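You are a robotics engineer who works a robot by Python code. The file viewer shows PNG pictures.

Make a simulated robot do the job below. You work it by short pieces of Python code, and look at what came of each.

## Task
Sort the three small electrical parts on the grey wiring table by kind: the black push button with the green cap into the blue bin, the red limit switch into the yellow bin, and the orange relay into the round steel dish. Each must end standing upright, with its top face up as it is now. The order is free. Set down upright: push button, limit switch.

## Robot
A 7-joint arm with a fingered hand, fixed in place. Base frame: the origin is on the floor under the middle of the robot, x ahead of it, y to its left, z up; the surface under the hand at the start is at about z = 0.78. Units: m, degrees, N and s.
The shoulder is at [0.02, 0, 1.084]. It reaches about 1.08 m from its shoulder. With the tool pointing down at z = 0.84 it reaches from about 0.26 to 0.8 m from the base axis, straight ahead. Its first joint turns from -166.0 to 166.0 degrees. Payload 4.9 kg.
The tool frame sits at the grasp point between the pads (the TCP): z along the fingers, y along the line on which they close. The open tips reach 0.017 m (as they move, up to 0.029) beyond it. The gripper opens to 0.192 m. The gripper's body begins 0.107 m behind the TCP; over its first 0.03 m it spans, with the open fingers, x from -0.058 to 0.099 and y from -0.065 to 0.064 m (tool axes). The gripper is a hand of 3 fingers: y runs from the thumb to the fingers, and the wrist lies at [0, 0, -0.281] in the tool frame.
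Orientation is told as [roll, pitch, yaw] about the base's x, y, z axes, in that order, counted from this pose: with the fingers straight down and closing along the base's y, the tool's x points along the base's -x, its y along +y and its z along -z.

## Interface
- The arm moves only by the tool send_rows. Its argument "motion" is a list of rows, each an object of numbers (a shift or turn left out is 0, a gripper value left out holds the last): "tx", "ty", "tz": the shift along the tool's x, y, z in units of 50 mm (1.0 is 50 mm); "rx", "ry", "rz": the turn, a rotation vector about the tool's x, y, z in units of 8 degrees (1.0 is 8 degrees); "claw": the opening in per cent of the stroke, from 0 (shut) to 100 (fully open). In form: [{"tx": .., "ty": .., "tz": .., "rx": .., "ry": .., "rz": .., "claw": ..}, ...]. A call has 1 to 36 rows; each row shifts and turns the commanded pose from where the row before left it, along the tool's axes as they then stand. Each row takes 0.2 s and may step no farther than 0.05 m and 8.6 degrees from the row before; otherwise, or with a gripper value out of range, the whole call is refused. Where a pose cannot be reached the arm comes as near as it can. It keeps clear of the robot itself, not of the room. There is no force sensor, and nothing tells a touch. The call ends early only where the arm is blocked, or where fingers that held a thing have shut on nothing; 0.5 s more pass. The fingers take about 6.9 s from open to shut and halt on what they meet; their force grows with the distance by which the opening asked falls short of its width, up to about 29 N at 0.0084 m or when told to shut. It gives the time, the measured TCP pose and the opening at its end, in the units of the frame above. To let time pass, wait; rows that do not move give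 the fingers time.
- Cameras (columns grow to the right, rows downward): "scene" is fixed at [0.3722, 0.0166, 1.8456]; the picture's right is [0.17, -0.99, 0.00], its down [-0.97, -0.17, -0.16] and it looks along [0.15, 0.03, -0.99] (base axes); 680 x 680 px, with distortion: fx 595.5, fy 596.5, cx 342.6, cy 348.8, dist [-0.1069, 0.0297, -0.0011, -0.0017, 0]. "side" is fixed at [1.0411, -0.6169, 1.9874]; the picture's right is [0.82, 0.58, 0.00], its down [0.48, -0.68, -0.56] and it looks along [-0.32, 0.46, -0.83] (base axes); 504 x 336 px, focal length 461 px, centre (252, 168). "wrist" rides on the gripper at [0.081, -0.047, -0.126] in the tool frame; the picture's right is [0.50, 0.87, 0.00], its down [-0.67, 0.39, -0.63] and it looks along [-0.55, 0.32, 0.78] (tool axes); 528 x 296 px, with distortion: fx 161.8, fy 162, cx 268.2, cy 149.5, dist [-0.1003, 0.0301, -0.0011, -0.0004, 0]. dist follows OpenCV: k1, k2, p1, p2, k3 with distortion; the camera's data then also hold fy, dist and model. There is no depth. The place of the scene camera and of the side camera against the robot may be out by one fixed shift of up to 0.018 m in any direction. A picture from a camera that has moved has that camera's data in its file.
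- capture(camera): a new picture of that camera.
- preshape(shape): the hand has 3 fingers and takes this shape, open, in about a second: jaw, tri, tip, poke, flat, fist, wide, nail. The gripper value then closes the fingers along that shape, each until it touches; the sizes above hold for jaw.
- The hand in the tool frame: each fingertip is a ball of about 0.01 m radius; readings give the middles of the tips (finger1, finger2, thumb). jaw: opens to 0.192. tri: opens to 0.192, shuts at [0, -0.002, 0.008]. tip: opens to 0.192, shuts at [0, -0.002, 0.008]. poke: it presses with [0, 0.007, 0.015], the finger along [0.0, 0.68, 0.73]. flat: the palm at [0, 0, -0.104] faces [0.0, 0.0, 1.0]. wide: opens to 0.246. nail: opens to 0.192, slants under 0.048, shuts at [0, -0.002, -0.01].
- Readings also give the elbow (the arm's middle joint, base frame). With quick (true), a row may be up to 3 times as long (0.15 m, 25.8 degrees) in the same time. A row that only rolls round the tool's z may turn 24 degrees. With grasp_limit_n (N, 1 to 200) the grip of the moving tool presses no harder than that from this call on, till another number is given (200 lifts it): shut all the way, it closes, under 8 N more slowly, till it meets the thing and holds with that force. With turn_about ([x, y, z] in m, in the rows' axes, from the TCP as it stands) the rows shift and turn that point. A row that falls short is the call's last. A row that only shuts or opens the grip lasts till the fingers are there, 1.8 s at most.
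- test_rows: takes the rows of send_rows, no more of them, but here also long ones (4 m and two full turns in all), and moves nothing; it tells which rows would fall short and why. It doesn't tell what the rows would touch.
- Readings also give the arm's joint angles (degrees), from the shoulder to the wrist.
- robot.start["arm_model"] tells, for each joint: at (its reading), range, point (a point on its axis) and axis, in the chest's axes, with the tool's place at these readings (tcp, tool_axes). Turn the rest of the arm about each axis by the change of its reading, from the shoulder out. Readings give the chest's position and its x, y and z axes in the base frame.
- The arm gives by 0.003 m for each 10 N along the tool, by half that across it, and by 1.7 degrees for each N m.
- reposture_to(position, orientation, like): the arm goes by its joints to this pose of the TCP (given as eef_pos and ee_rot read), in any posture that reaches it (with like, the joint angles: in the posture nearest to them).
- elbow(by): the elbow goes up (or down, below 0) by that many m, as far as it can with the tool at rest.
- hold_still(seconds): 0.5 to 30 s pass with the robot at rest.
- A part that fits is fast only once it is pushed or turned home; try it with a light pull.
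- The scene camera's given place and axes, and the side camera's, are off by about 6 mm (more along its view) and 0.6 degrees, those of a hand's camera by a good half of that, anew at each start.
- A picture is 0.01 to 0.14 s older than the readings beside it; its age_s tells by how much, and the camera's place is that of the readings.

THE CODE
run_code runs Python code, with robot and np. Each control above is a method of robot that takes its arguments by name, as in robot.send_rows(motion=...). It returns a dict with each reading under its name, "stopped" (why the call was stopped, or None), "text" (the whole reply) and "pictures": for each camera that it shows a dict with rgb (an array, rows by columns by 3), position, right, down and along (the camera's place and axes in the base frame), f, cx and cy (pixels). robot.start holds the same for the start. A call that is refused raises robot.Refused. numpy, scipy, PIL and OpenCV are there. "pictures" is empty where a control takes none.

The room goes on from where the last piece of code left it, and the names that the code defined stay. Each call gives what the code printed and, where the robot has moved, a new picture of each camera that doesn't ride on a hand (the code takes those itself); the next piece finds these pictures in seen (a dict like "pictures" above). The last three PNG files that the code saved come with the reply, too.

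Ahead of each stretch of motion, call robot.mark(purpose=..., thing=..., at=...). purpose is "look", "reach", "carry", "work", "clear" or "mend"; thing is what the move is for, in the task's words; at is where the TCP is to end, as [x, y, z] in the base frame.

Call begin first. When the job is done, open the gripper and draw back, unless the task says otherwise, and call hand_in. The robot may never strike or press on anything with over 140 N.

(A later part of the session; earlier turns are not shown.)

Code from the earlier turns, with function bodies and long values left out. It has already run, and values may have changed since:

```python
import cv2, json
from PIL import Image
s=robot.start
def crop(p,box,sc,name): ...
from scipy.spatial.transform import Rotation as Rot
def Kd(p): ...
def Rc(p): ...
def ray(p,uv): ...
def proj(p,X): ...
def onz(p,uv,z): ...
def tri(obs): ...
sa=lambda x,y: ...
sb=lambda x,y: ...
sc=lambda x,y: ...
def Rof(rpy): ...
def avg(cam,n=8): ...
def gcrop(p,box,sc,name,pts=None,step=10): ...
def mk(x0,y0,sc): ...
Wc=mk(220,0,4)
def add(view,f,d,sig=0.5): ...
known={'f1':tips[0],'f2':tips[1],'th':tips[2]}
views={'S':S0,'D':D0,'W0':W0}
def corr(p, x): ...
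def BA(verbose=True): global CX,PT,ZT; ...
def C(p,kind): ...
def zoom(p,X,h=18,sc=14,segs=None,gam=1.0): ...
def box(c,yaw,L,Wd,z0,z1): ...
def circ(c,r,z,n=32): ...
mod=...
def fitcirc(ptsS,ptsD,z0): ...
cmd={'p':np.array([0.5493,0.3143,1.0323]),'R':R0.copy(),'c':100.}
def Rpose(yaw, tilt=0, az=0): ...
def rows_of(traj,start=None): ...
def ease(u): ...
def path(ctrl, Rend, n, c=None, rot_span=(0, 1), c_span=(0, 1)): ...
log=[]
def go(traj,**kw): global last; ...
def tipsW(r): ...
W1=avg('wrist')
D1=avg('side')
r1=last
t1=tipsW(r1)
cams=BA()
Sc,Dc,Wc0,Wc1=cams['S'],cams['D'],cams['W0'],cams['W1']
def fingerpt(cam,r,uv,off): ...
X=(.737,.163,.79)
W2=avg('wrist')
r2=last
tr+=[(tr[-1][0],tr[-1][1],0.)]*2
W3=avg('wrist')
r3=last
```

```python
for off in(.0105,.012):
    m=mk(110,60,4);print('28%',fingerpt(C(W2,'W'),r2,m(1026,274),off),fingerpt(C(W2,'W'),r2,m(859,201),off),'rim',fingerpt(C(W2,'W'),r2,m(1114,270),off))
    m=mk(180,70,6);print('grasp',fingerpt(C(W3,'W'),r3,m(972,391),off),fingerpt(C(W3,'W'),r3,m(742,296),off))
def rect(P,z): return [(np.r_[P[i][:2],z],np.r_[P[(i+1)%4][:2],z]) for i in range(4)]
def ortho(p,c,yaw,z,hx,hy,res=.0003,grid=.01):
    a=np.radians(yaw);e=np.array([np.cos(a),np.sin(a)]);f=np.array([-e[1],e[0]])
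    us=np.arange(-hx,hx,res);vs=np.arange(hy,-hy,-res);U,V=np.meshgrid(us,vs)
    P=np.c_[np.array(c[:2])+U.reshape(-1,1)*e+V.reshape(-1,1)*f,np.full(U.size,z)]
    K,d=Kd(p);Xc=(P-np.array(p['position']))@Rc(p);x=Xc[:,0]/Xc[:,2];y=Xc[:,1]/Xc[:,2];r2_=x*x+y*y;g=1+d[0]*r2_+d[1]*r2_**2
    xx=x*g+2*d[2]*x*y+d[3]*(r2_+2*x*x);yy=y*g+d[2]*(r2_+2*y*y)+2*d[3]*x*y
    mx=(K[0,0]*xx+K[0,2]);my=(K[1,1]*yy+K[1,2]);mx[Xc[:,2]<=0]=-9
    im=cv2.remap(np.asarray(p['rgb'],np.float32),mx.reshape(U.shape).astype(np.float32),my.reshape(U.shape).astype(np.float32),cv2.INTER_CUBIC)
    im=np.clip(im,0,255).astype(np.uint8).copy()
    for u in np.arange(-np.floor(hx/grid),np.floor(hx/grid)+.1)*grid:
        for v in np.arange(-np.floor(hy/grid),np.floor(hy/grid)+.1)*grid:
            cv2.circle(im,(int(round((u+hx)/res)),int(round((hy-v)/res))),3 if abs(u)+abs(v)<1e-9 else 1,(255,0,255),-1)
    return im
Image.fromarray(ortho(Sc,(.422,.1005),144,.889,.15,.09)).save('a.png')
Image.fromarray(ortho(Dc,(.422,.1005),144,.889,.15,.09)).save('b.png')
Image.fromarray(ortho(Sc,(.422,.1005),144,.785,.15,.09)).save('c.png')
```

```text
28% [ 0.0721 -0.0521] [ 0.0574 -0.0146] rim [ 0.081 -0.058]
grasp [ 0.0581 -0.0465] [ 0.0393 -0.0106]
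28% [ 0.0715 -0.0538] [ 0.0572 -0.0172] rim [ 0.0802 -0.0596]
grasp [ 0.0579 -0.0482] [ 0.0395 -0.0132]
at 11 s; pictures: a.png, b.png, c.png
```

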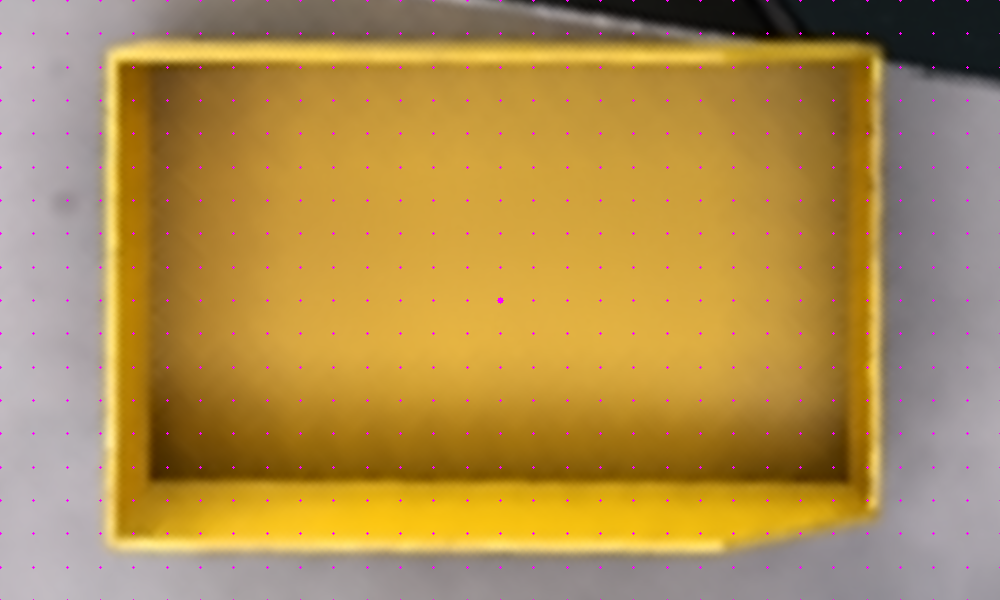

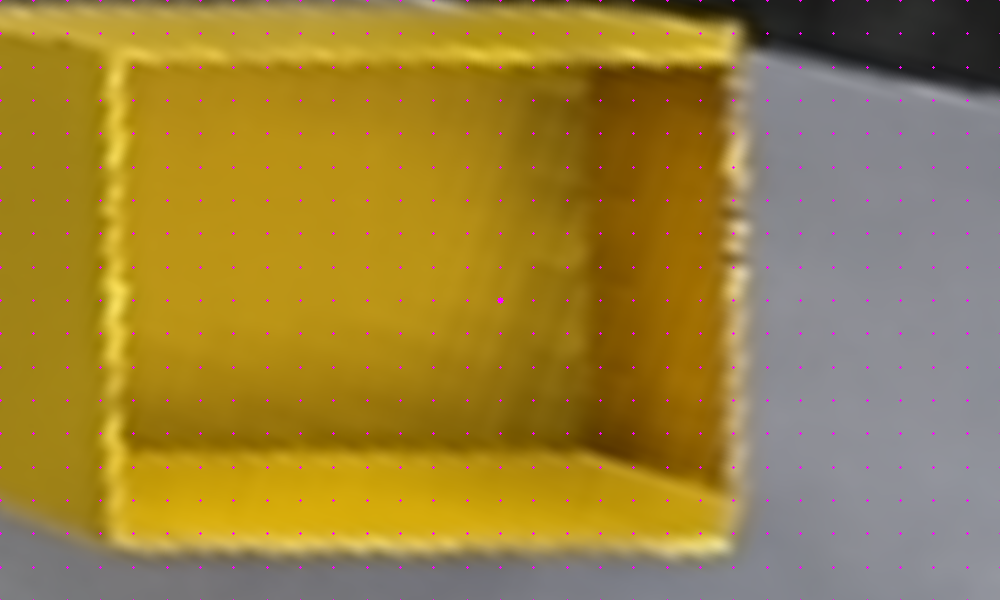

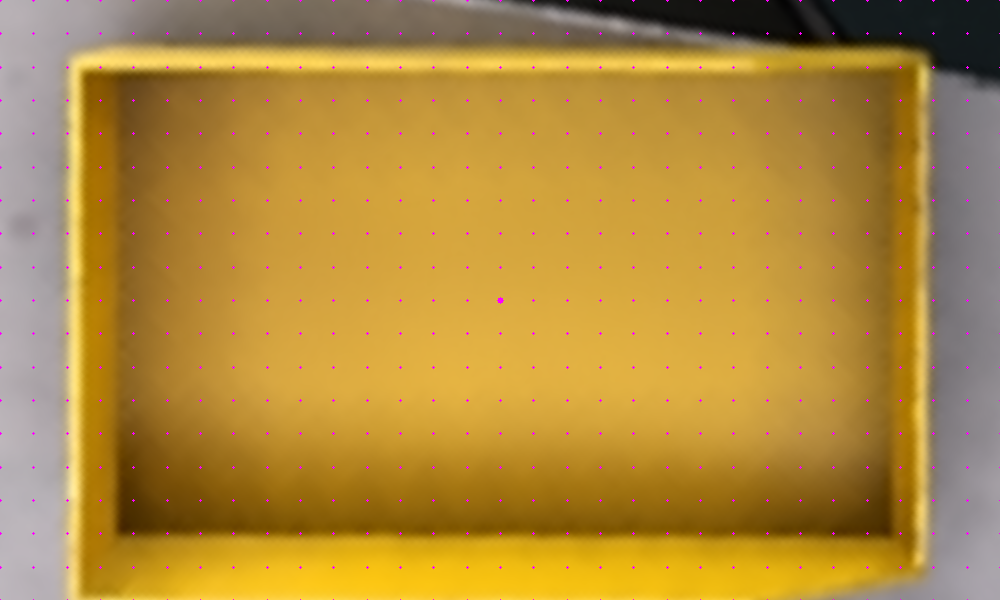

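```python
zg_sw=cmd['p'][2]
robot.mark(purpose='carry',thing='red limit switch',at=[.430,.1114,.805])
p0=cmd['p']
tr=path([(p0[0],p0[1],.86),(p0[0]-.01,p0[1],.96),(.430,.1114,.96),(.430,.1114,.885)],Rpose(-36),20,rot_span=(.2,.85))
print(np.array([q for q,_,_ in tr]).round(3))
print(robot.test_rows(motion=rows_of(tr))['text'])
go(tr)
W4=avg('wrist');D4=avg('side');r4=last
yb=box((.422,.1005),144,.229,.143,.785,.889)
def draw(p,segs,sc=2,boxx=None):
    H,Wd=p['rgb'].shape[:2];boxx=boxx or (0,0,Wd,H)
    im=gcrop(p,boxx,sc,None,step=20 if sc>2 else 50)
    for a,b in segs:
        P=np.linspace(a,b,12);Xc=(P-p['position'])@Rc(p);ok=(Xc[:,2]>.01)&(np.hypot(Xc[:,0],Xc[:,1])<2.2*Xc[:,2])
        q=(proj(p,P)-boxx[:2]+.5)*sc
        for i in range(11):
            if ok[i] and ok[i+1]: cv2.line(im,tuple(int(t) for t in q[i]),tuple(int(t) for t in q[i+1]),(0,255,255),1,cv2.LINE_AA)
    return im
Image.fromarray(draw(C(W4,'W'),yb)).save('a.png')
Image.fromarray(np.hstack([gcrop(Wx,(235,100,315,175),8,None) for Wx in (W3,W4)])).save('b.png')
Image.fromarray(draw(C(D4,'D'),yb,8,(180,60,290,175))).save('c.png')
```

```text
[[0.737 0.152 0.806]
 [0.737 0.152 0.816]
 [0.737 0.152 0.831]
 [0.737 0.152 0.851]
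 [0.735 0.152 0.876]
 [0.733 0.152 0.904]
 [0.722 0.151 0.931]
 [0.693 0.147 0.947]
 [0.66  0.143 0.955]
 [0.626 0.138 0.959]
 [0.591 0.133 0.96 ]
 [0.557 0.129 0.96 ]
 [0.525 0.124 0.957]
 [0.495 0.12  0.951]
 [0.469 0.117 0.942]
 [0.448 0.114 0.928]
 [0.436 0.112 0.912]
 [0.431 0.112 0.898]
 [0.43  0.111 0.888]
 [0.43  0.111 0.885]]
every row is in reach
fingertips at the last pose, as now bent (base frame): [[0.423, 0.128, 0.878], [0.448, 0.109, 0.877], [0.419, 0.096, 0.878]]
time_s: 12.8
eef_pos: [0.6855, 0.145, 0.95]
ee_rot: [0.3, -0.2, -12.8]
opening: 0.0
shape: jaw
fingertips: [[0.0087, 0.0053, 0.009], [-0.0092, 0.0047, 0.0087], [0.0006, -0.0121, 0.0081]]
joint angles: [-18.0, 37.2, 7.5, 64.0, 0.2, 71.0, -59.2]
elbow: [0.2707, 0.0826, 1.3276]
joints allow a turn about the tool's z of: [230.0, -110.0]
chest position: [-0.0006, 0.0007, 1.0843]
chest axes: [[1.0, 0.0, -0.0001], [0.0, 1.0, -0.0001], [0.0001, 0.0001, 1.0]]
stopped in row 9: the held thing left the tool; the commanded pose is now the measured one
stopped stopped in row 9: the held thing left the tool; the commanded pose is now the measured one
err mm [255.5  33.6  65. ] deg [ 0.1919 -0.3082 23.2004]
tips [[0.6782, 0.1521, 0.941], [0.6956, 0.1476, 0.9414], [0.6823, 0.1334, 0.9418]]
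at 13 s; pictures: scene, side, a.png, b.png, c.png
```

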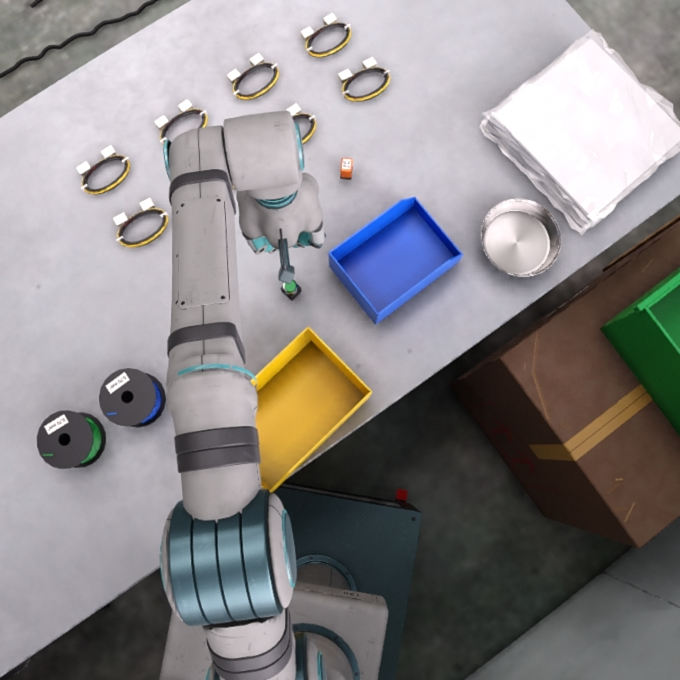

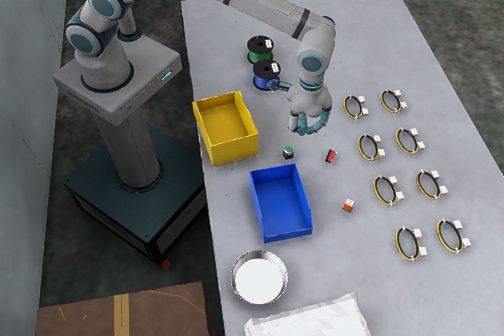

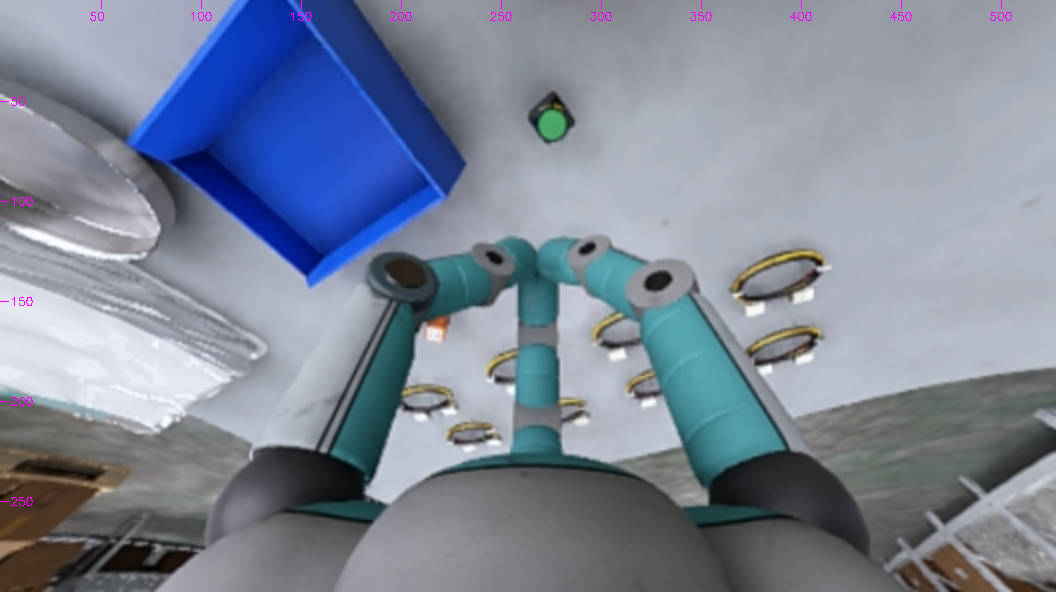

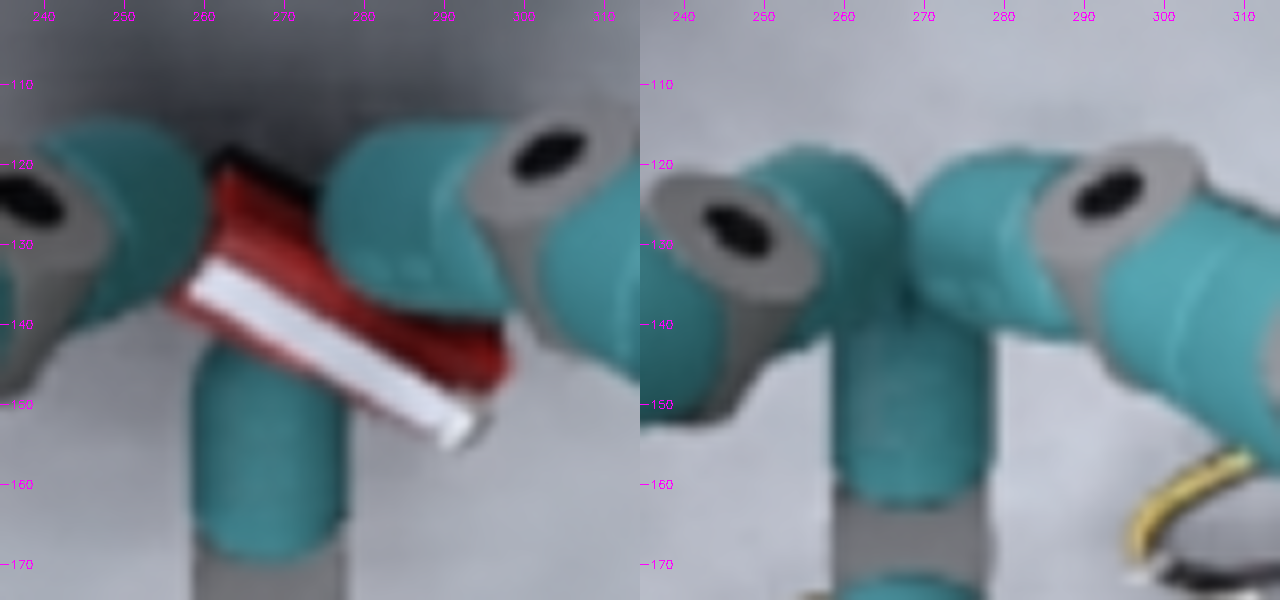

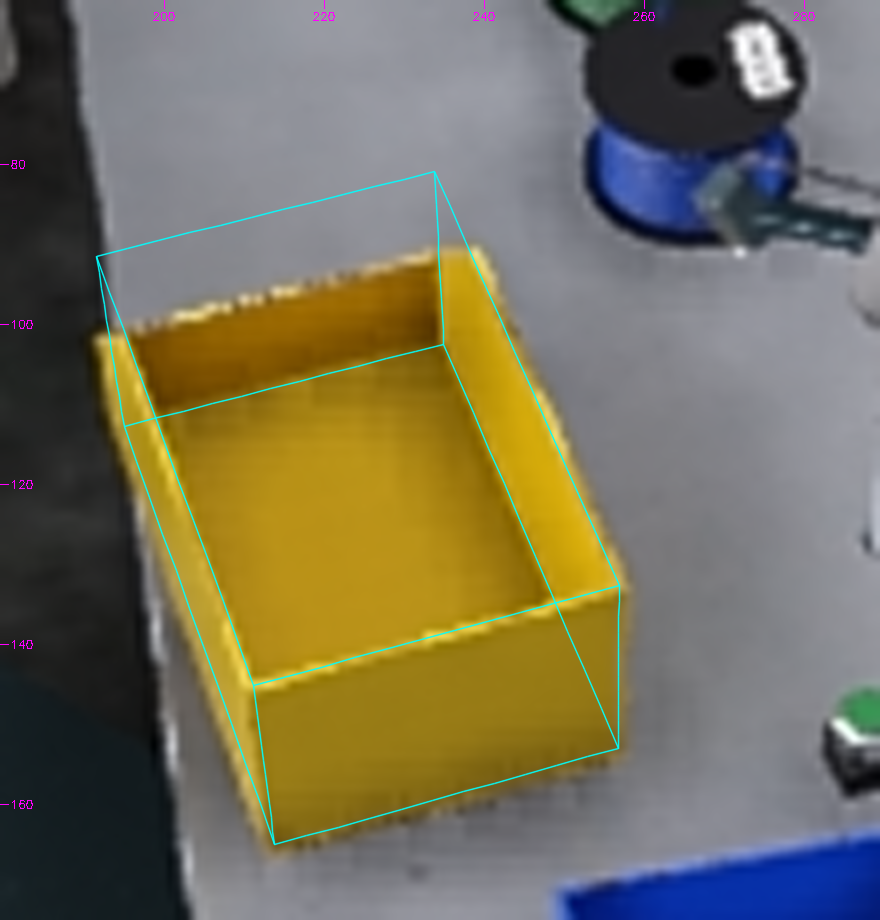

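```python
cmd['p']=np.array(last['eef_pos']);cmd['R']=Rof(last['ee_rot'])
Xs=onz(Dc,(330,156),.79);print(Xs)
Image.fromarray(np.hstack([zoom(C(D4,'D'),Xs,h=16,sc=20),zoom(C(D4,'D'),Xs,h=16,sc=20,gam=.6)])).save('a.png')
gcrop(W4,(220,90,380,210),6,'b.png',pts=proj(C(W4,'W'),Xs))
S4=avg('scene');gcrop(S4,(220,170,340,310),6,'c.png',pts=proj(Sc,Xs));
```

```text
[0.7557 0.2111 0.79  ]
at 13 s; pictures: a.png, b.png, c.png
```

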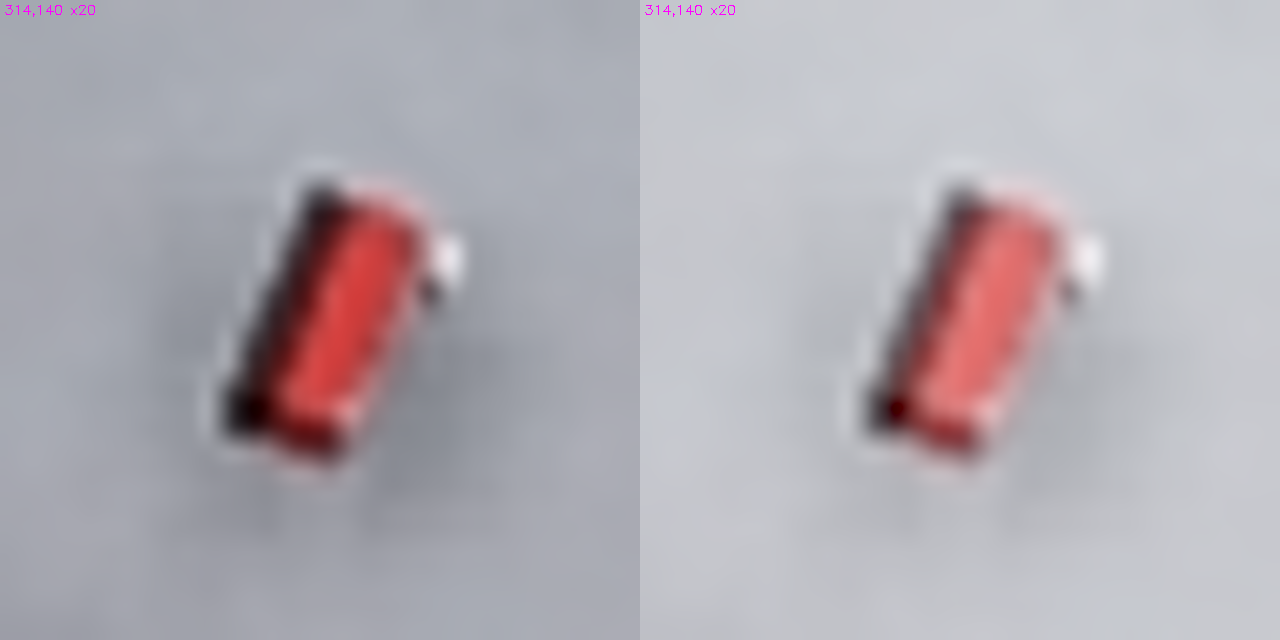

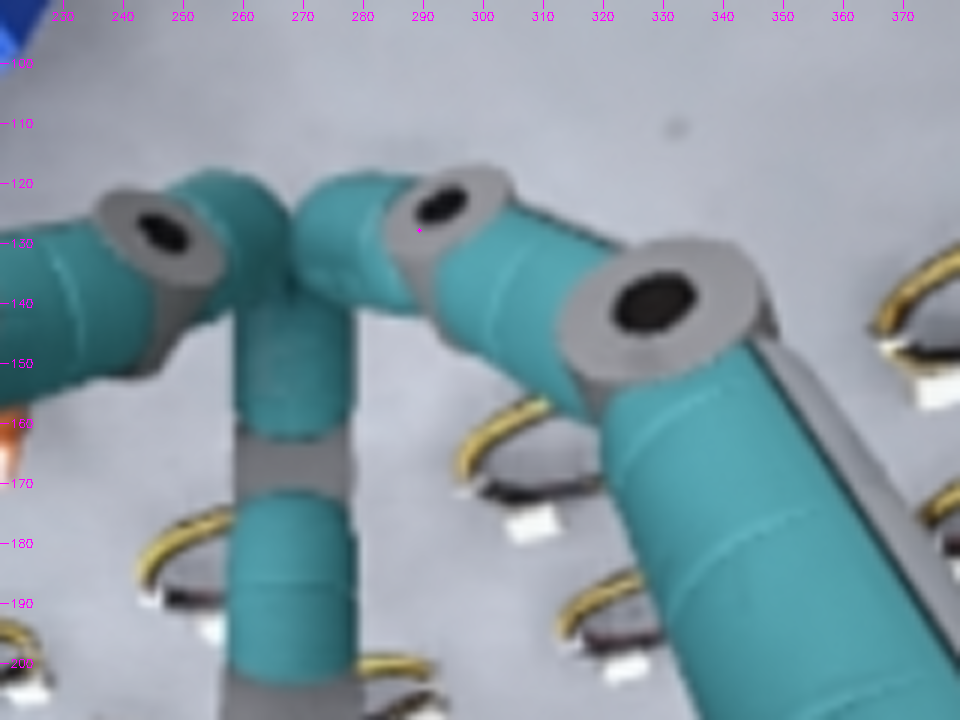

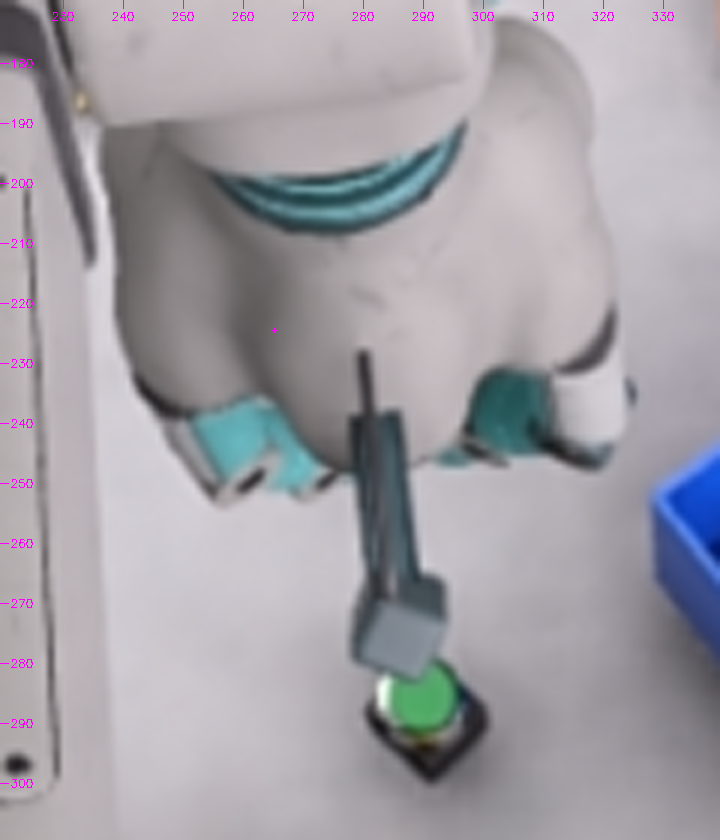

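```python
cb=(.6412,.1420)
mod['cap']=box(cb,56,.0255,.0255,ZT,ZT+.021)+circ(cb,.0128,ZT+.021)+circ(cb,.0128,ZT+.033)+circ(cb,.0098,ZT+.037)
Xb=(*cb,.80)
L=[(Wc0,14,14),(C(W4,'W'),20,10),(Sc,14,14),(Dc,10,20)]
def pad(im,n=400): return cv2.copyMakeBorder(im,0,n-im.shape[0],0,n-im.shape[1],cv2.BORDER_CONSTANT)
Image.fromarray(np.vstack([np.hstack([pad(zoom(c,Xb,h=h,sc=k,gam=.6,segs=sg)) for c,h,k in L]) for sg in(None,mod['cap'])])).save('a.png')
Image.fromarray(ortho(Sc,(.725,-.0365),-43,.859,.12,.085)).save('b.png')
Image.fromarray(ortho(C(W4,'W'),(.725,-.0365),-43,.859,.12,.085)).save('c.png')
```

```text
at 13 s; pictures: a.png, b.png, c.png
```

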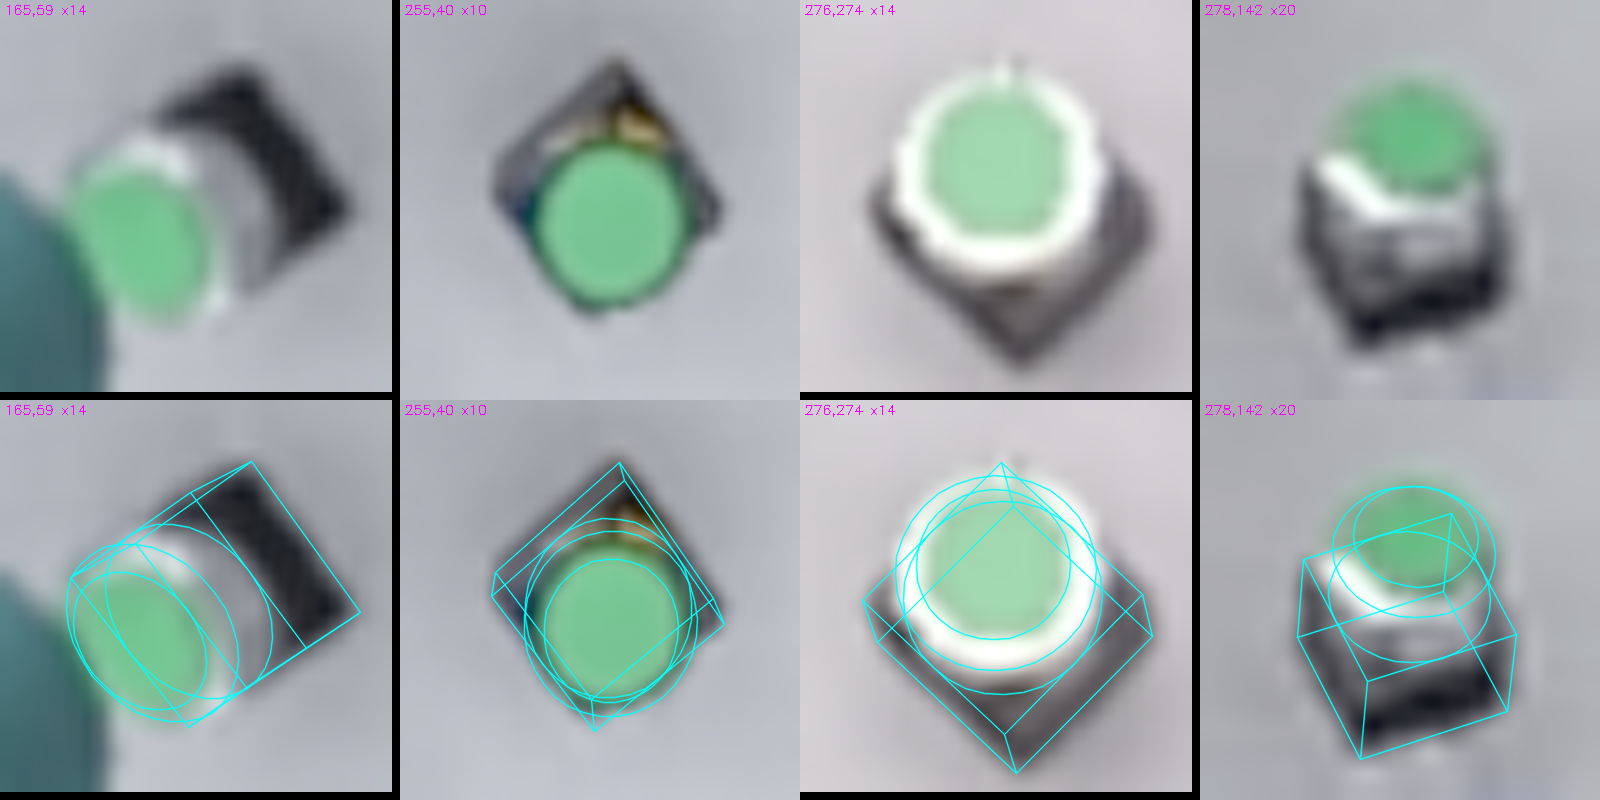

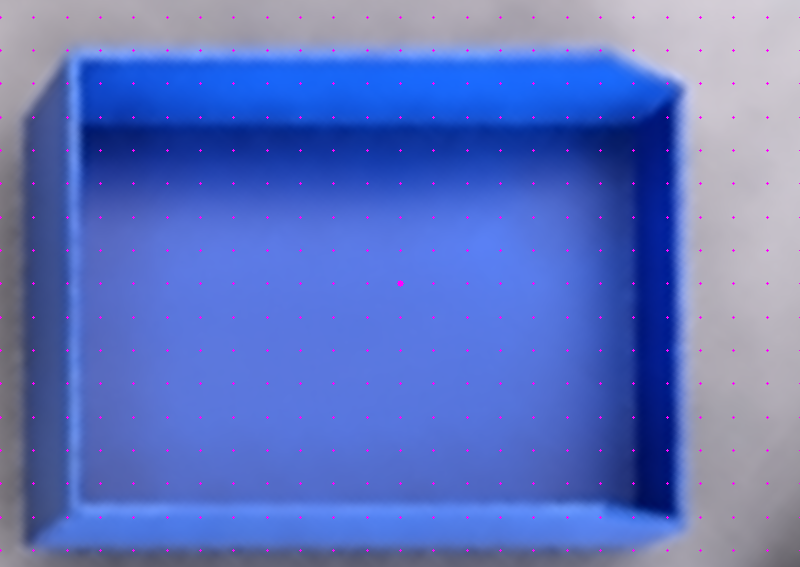

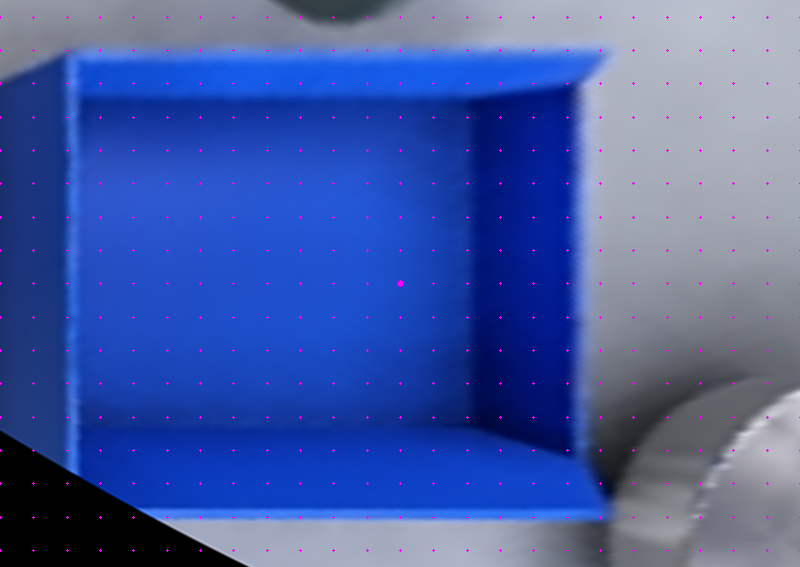

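```python
def go(traj,**kw):
    global last
    r=robot.send_rows(motion=rows_of(traj),**kw);last=r;log.append(r)
    cmd['p'],cmd['R']=traj[-1][0].copy(),traj[-1][1].copy()
    cs=[c for _,_,c in traj if c is not None]
    if cs: cmd['c']=cs[-1]
    print({k:r[k] for k in('time_s','eef_pos','ee_rot','opening','shape','fingertips','joint angles','stopped')})
    Rm=Rof(r['ee_rot'])
    print('err mm',(np.array(r['eef_pos'])-cmd['p'])*1000,'deg',np.degrees(Rot.from_matrix(Rm@cmd['R'].T).as_rotvec()))
    print('tips',tipsW(r).round(4).tolist(),'r',np.hypot(*np.array(r['fingertips'])[:,:2].T))
    if r['stopped']: cmd['p']=np.array(r['eef_pos']);cmd['R']=Rm
    return r
robot.mark(purpose='reach',thing='black push button with the green cap',at=[.641,.142,.82])
r=robot.preshape(shape='tip');print(r['text']);cmd['c']=100.
tr=path([(.6412,.142,.93),(.6412,.142,.845)],Rpose(-34),31,c=22,rot_span=(0,.8))
go(tr)
W5=avg('wrist');D5=avg('side');S5=avg('scene');r5=last
gcrop(W5,(150,40,390,220),5,'a.png',step=20,pts=proj(C(W5,'W'),tipsW(r5)))
Image.fromarray(np.hstack([zoom(C(W5,'W'),Xb,h=35,sc=9,segs=sg,gam=.7) for sg in (None,mod['cap'])])).save('b.png')
```

```text
time_s: 13.7
eef_pos: [0.6855, 0.145, 0.9498]
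ee_rot: [0.3, -0.1, -12.8]
opening: 0.1829
shape: tip
fingertips: [[0.0852, 0.0492, 0.011], [-0.0851, 0.0495, 0.0106], [-0.0001, -0.1023, 0.0096]]
joint angles: [-18.0, 37.2, 7.5, 64.0, 0.2, 71.0, -59.2]
elbow: [0.2707, 0.0826, 1.3276]
chest position: [-0.0006, 0.0007, 1.0843]
chest axes: [[1.0, 0.0, -0.0001], [0.0, 1.0, -0.0001], [0.0001, 0.0001, 1.0]]
{'time_s': 20.9, 'eef_pos': [0.6417, 0.1433, 0.8457], 'ee_rot': [-0.1, -0.1, -33.7], 'opening': 0.0423, 'shape': 'tip', 'fingertips': [[0.0276, 0.0144, 0.0078], [-0.026, 0.0156, 0.0068], [-0.0003, -0.0304, 0.0076]], 'joint angles': [-19.2, 33.4, 14.9, 75.2, 0.0, 56.5, -37.1], 'stopped': None}
err mm [0.5 1.3 0.7] deg [-0.1388 -0.0273  0.2999]
tips [[0.6267, 0.1706, 0.8378], [0.672, 0.1418, 0.8389], [0.6251, 0.1178, 0.8382]] r [0.0311 0.0303 0.0304]
at 21 s; pictures: scene, side, a.png, b.png
```

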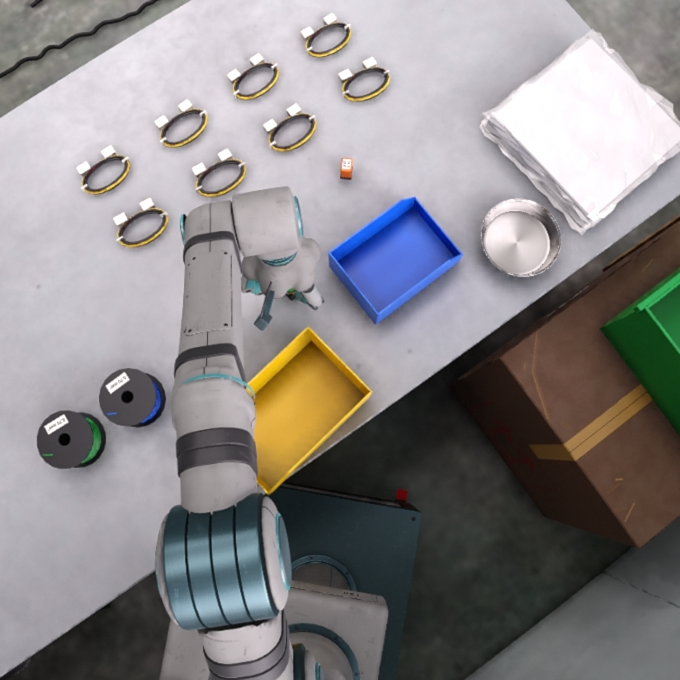

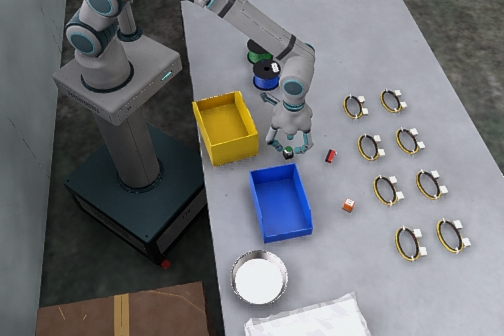

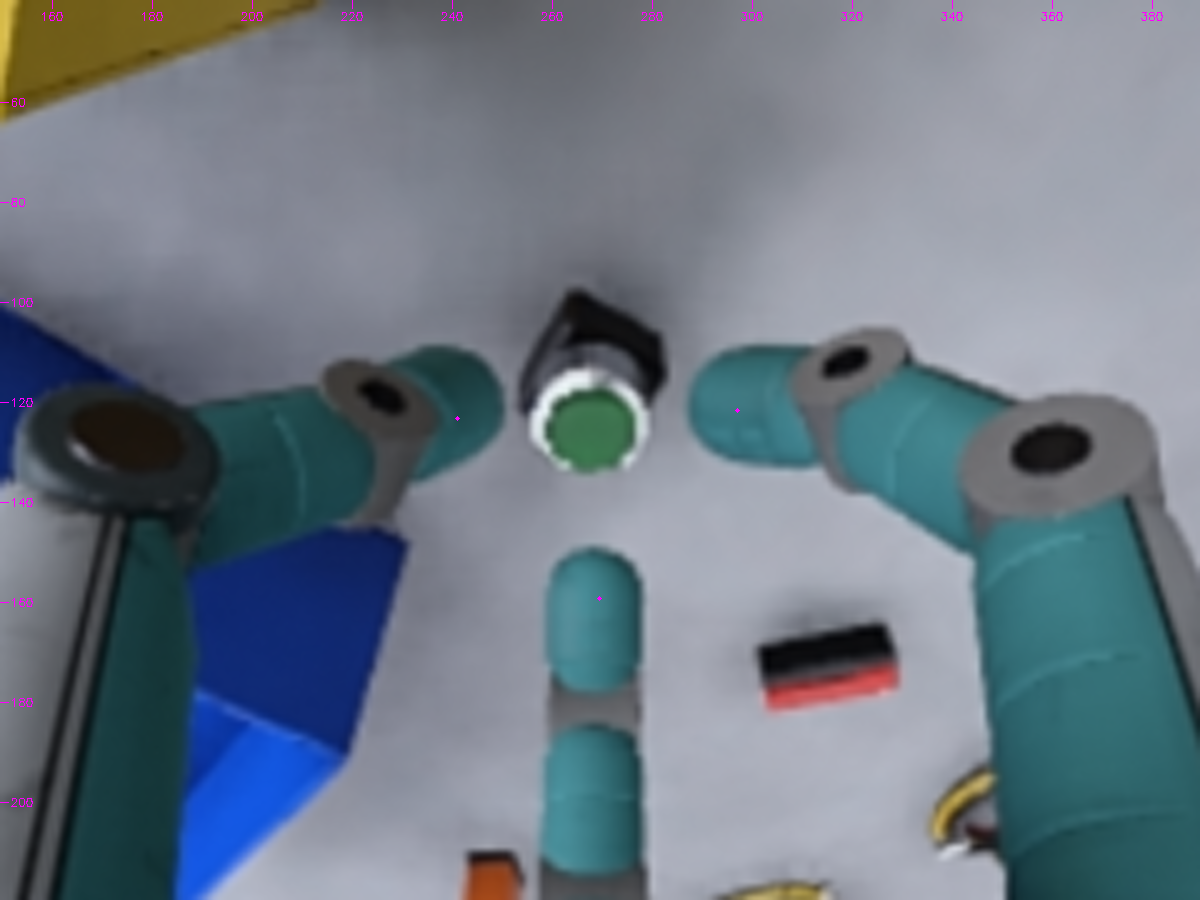

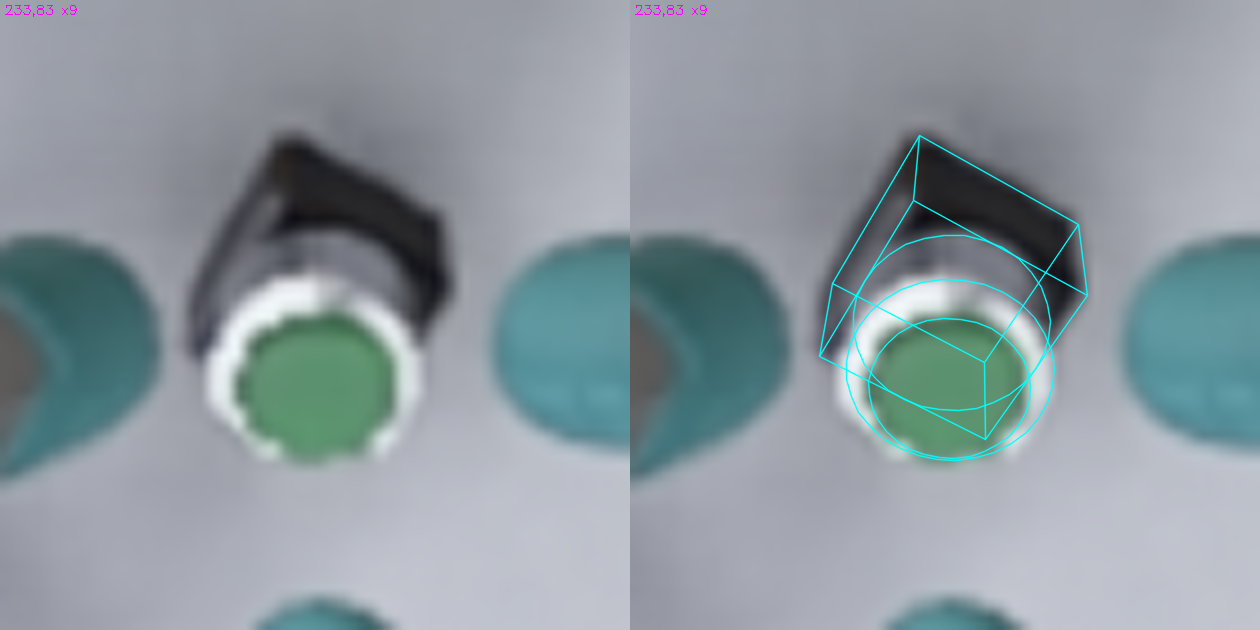

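```python
tr=path([(.6410,.1416,.817)],Rpose(-34),5)
tr+=[(tr[-1][0],tr[-1][1],0.)]*2
go(tr,grasp_limit_n=5)
W6=avg('wrist');r6=last
gcrop(W6,(180,70,360,200),6,'a.png',step=20,pts=proj(C(W6,'W'),tipsW(r6)))
Image.fromarray(np.hstack([zoom(C(W6,'W'),Xb,h=35,sc=9,segs=sg,gam=.7) for sg in (None,mod['cap'])])).save('b.png')
```

```text
{'time_s': 23.5, 'eef_pos': [0.6394, 0.1428, 0.8173], 'ee_rot': [-0.1, -0.1, -33.7], 'opening': 0.0209, 'shape': 'tip', 'fingertips': [[0.0181, 0.0115, 0.0075], [-0.0205, 0.0122, 0.0081], [0.0001, -0.0188, 0.0086]], 'joint angles': [-19.1, 34.8, 16.1, 75.3, -0.1, 53.9, -37.2], 'stopped': None}
err mm [-1.6  1.2  0.3] deg [-0.1388 -0.0273  0.2999]
tips [[0.6307, 0.1624, 0.8097], [0.6632, 0.1416, 0.8092], [0.6289, 0.1272, 0.8087]] r [0.0214 0.0239 0.0188]
at 24 s; pictures: scene, side, a.png, b.png
```

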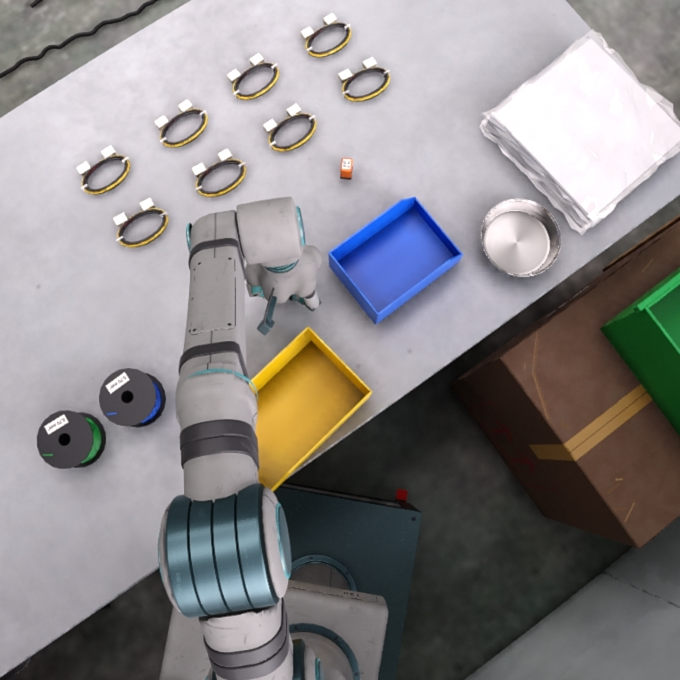

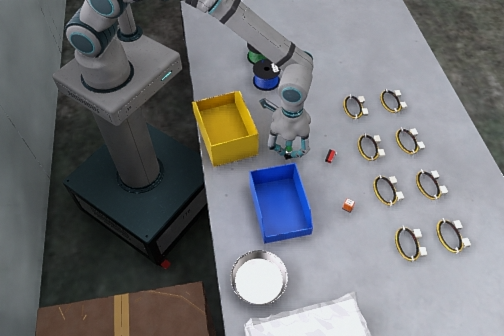

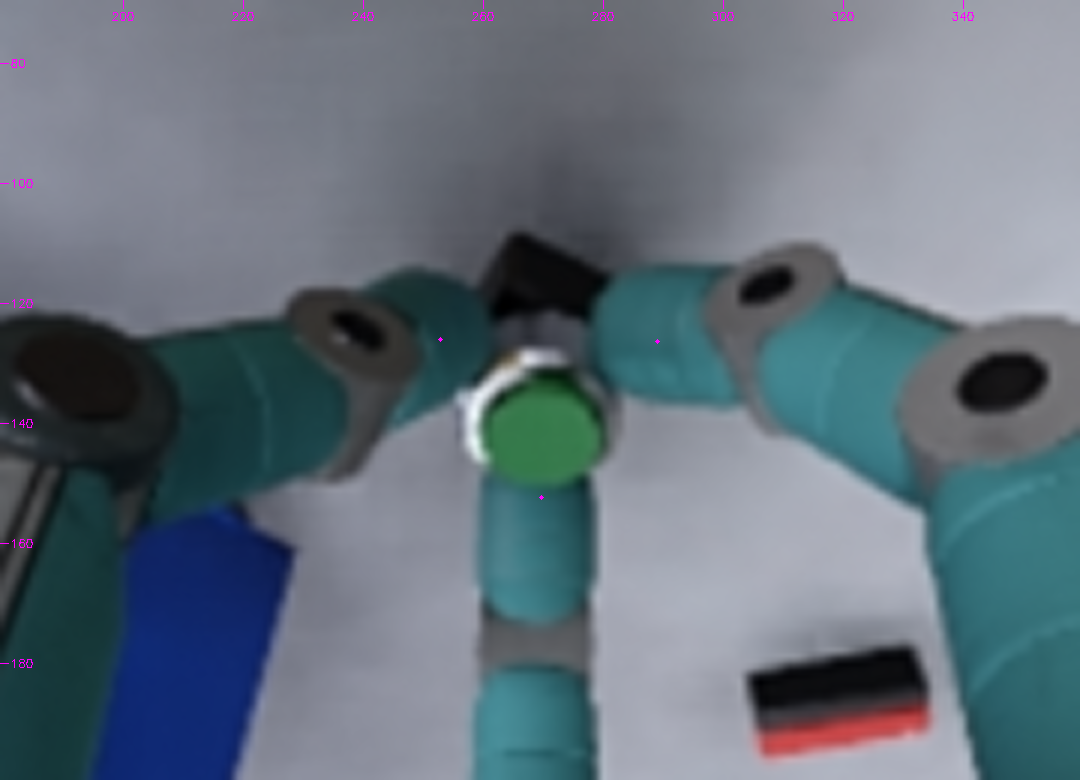

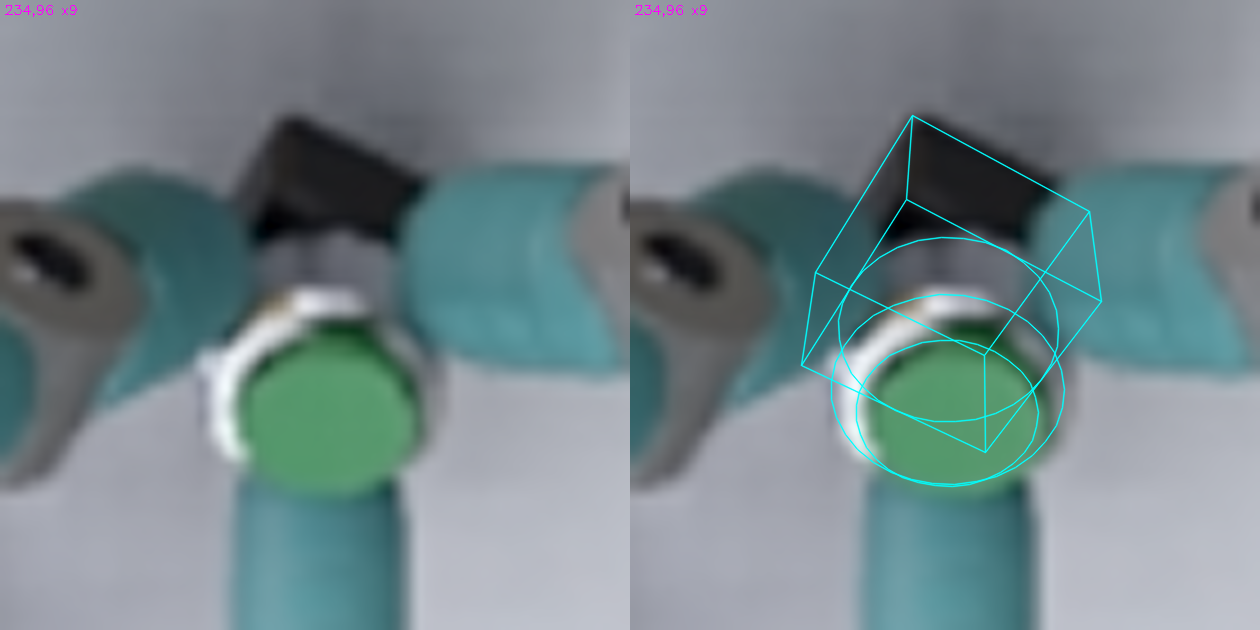

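```python
zg_b=cmd['p'][2]
robot.mark(purpose='carry',thing='black push button with the green cap',at=[.733,-.027,.82])
tr=path([cmd['p']+[0,0,.005]],Rpose(-34),2)
go(tr)
W7=avg('wrist');r7=last
Image.fromarray(np.hstack([gcrop(Wx,(230,95,310,175),8,None) for Wx in (W6,W7)])).save('b.png')
```

```text
{'time_s': 24.2, 'eef_pos': [0.639, 0.1418, 0.8218], 'ee_rot': [-0.1, -0.1, -33.7], 'opening': 0.0205, 'shape': 'tip', 'fingertips': [[0.0185, 0.0114, 0.0072], [-0.0205, 0.0122, 0.0081], [0.0001, -0.0188, 0.0086]], 'joint angles': [-19.0, 34.6, 15.9, 75.2, 0.0, 54.4, -37.3], 'stopped': None}
err mm [-2.   0.2 -0.2] deg [-0.1388 -0.0273  0.2999]
tips [[0.6299, 0.1615, 0.8145], [0.6628, 0.1406, 0.8137], [0.6285, 0.1262, 0.8132]] r [0.0217 0.0239 0.0188]
at 24 s; pictures: scene, side, b.png
```

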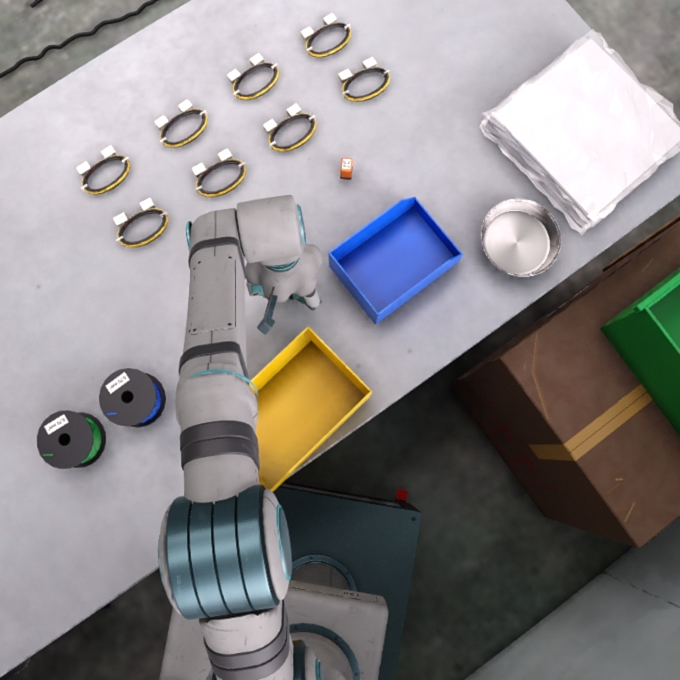

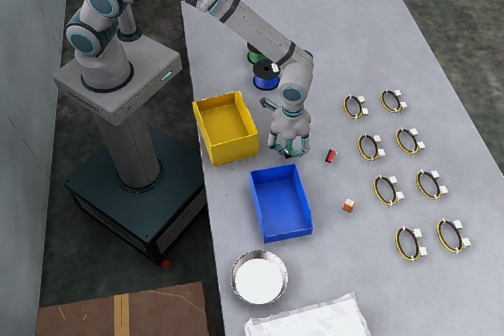

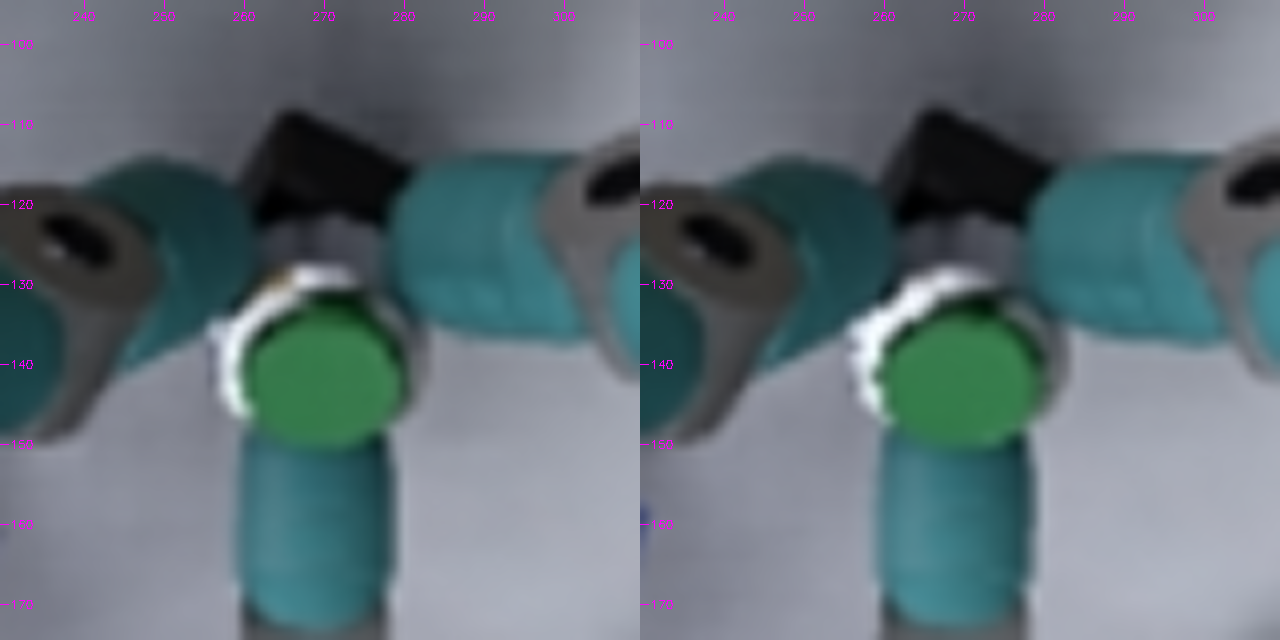

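```python
p0=cmd['p'].copy();pb=np.array([.7332,-.0277])
tr=path([(p0[0],p0[1],.87),(p0[0],p0[1],.922),(*pb,.922),(*pb,.88),(*pb,zg_b+.0022)],Rpose(-43),24,rot_span=(.2,.7))
for q,_,_ in tr:
    d=q[:2]-[.725,-.0365];print(q.round(3),'u %.3f'%(d@[np.cos(np.radians(-43)),np.sin(np.radians(-43))]),end=' | ')
t=robot.test_rows(motion=rows_of(tr))['text'];print(t)
assert t.startswith('every')
go(tr)
W8=avg('wrist');D8=avg('side');S8=avg('scene');r8=last
Image.fromarray(np.hstack([gcrop(Wx,(230,95,310,175),8,None) for Wx in (W7,W8)])).save('b.png')
gcrop(W8,(0,0,528,296),2,'a.png',step=50)
gcrop(D8,(235,140,345,250),8,'c.png');
```

```text
[0.641 0.142 0.824] u -0.183 | [0.641 0.142 0.829] u -0.183 | [0.641 0.142 0.838] u -0.183 | [0.641 0.142 0.849] u -0.183 | [0.641 0.142 0.863] u -0.183 | [0.641 0.142 0.879] u -0.183 | [0.641 0.142 0.897] u -0.183 | [0.647 0.131 0.911] u -0.171 | [0.656 0.113 0.917] u -0.152 | [0.667 0.094 0.92 ] u -0.132 | [0.677 0.075 0.922] u -0.111 | [0.688 0.055 0.922] u -0.089 | [0.699 0.035 0.922] u -0.067 | [0.71  0.015 0.92 ] u -0.046 | [ 0.72  -0.004  0.917] u -0.026 | [ 0.73  -0.021  0.911] u -0.007 | [ 0.733 -0.028  0.894] u -0.000 | [ 0.733 -0.028  0.876] u -0.000 | [ 0.733 -0.028  0.86 ] u -0.000 | [ 0.733 -0.028  0.846] u -0.000 | [ 0.733 -0.028  0.835] u -0.000 | [ 0.733 -0.028  0.826] u -0.000 | [ 0.733 -0.028  0.821] u -0.000 | [ 0.733 -0.028  0.819] u -0.000 | every row is in reach
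fingertips at the last pose, as now bent (base frame): [[0.727, -0.007, 0.812], [0.756, -0.032, 0.811], [0.72, -0.041, 0.811]]
{'time_s': 29.3, 'eef_pos': [0.734, -0.0267, 0.8201], 'ee_rot': [0.0, -0.1, -42.8], 'opening': 0.021, 'shape': 'tip', 'fingertips': [[0.0179, 0.0107, 0.0082], [-0.0191, 0.0116, 0.0078], [0.0001, -0.0188, 0.0086]], 'joint angles': [-3.3, 50.1, 10.6, 55.9, -0.2, 63.4, -43.8], 'stopped': None}
err mm [0.8 1.  0.9] deg [-0.0681 -0.0733  0.2   ]
tips [[0.7281, -0.0067, 0.8119], [0.7559, -0.0312, 0.8123], [0.7212, -0.0404, 0.8115]] r [0.0209 0.0223 0.0188]
at 29 s; pictures: scene, side, b.png, a.png, c.png
```

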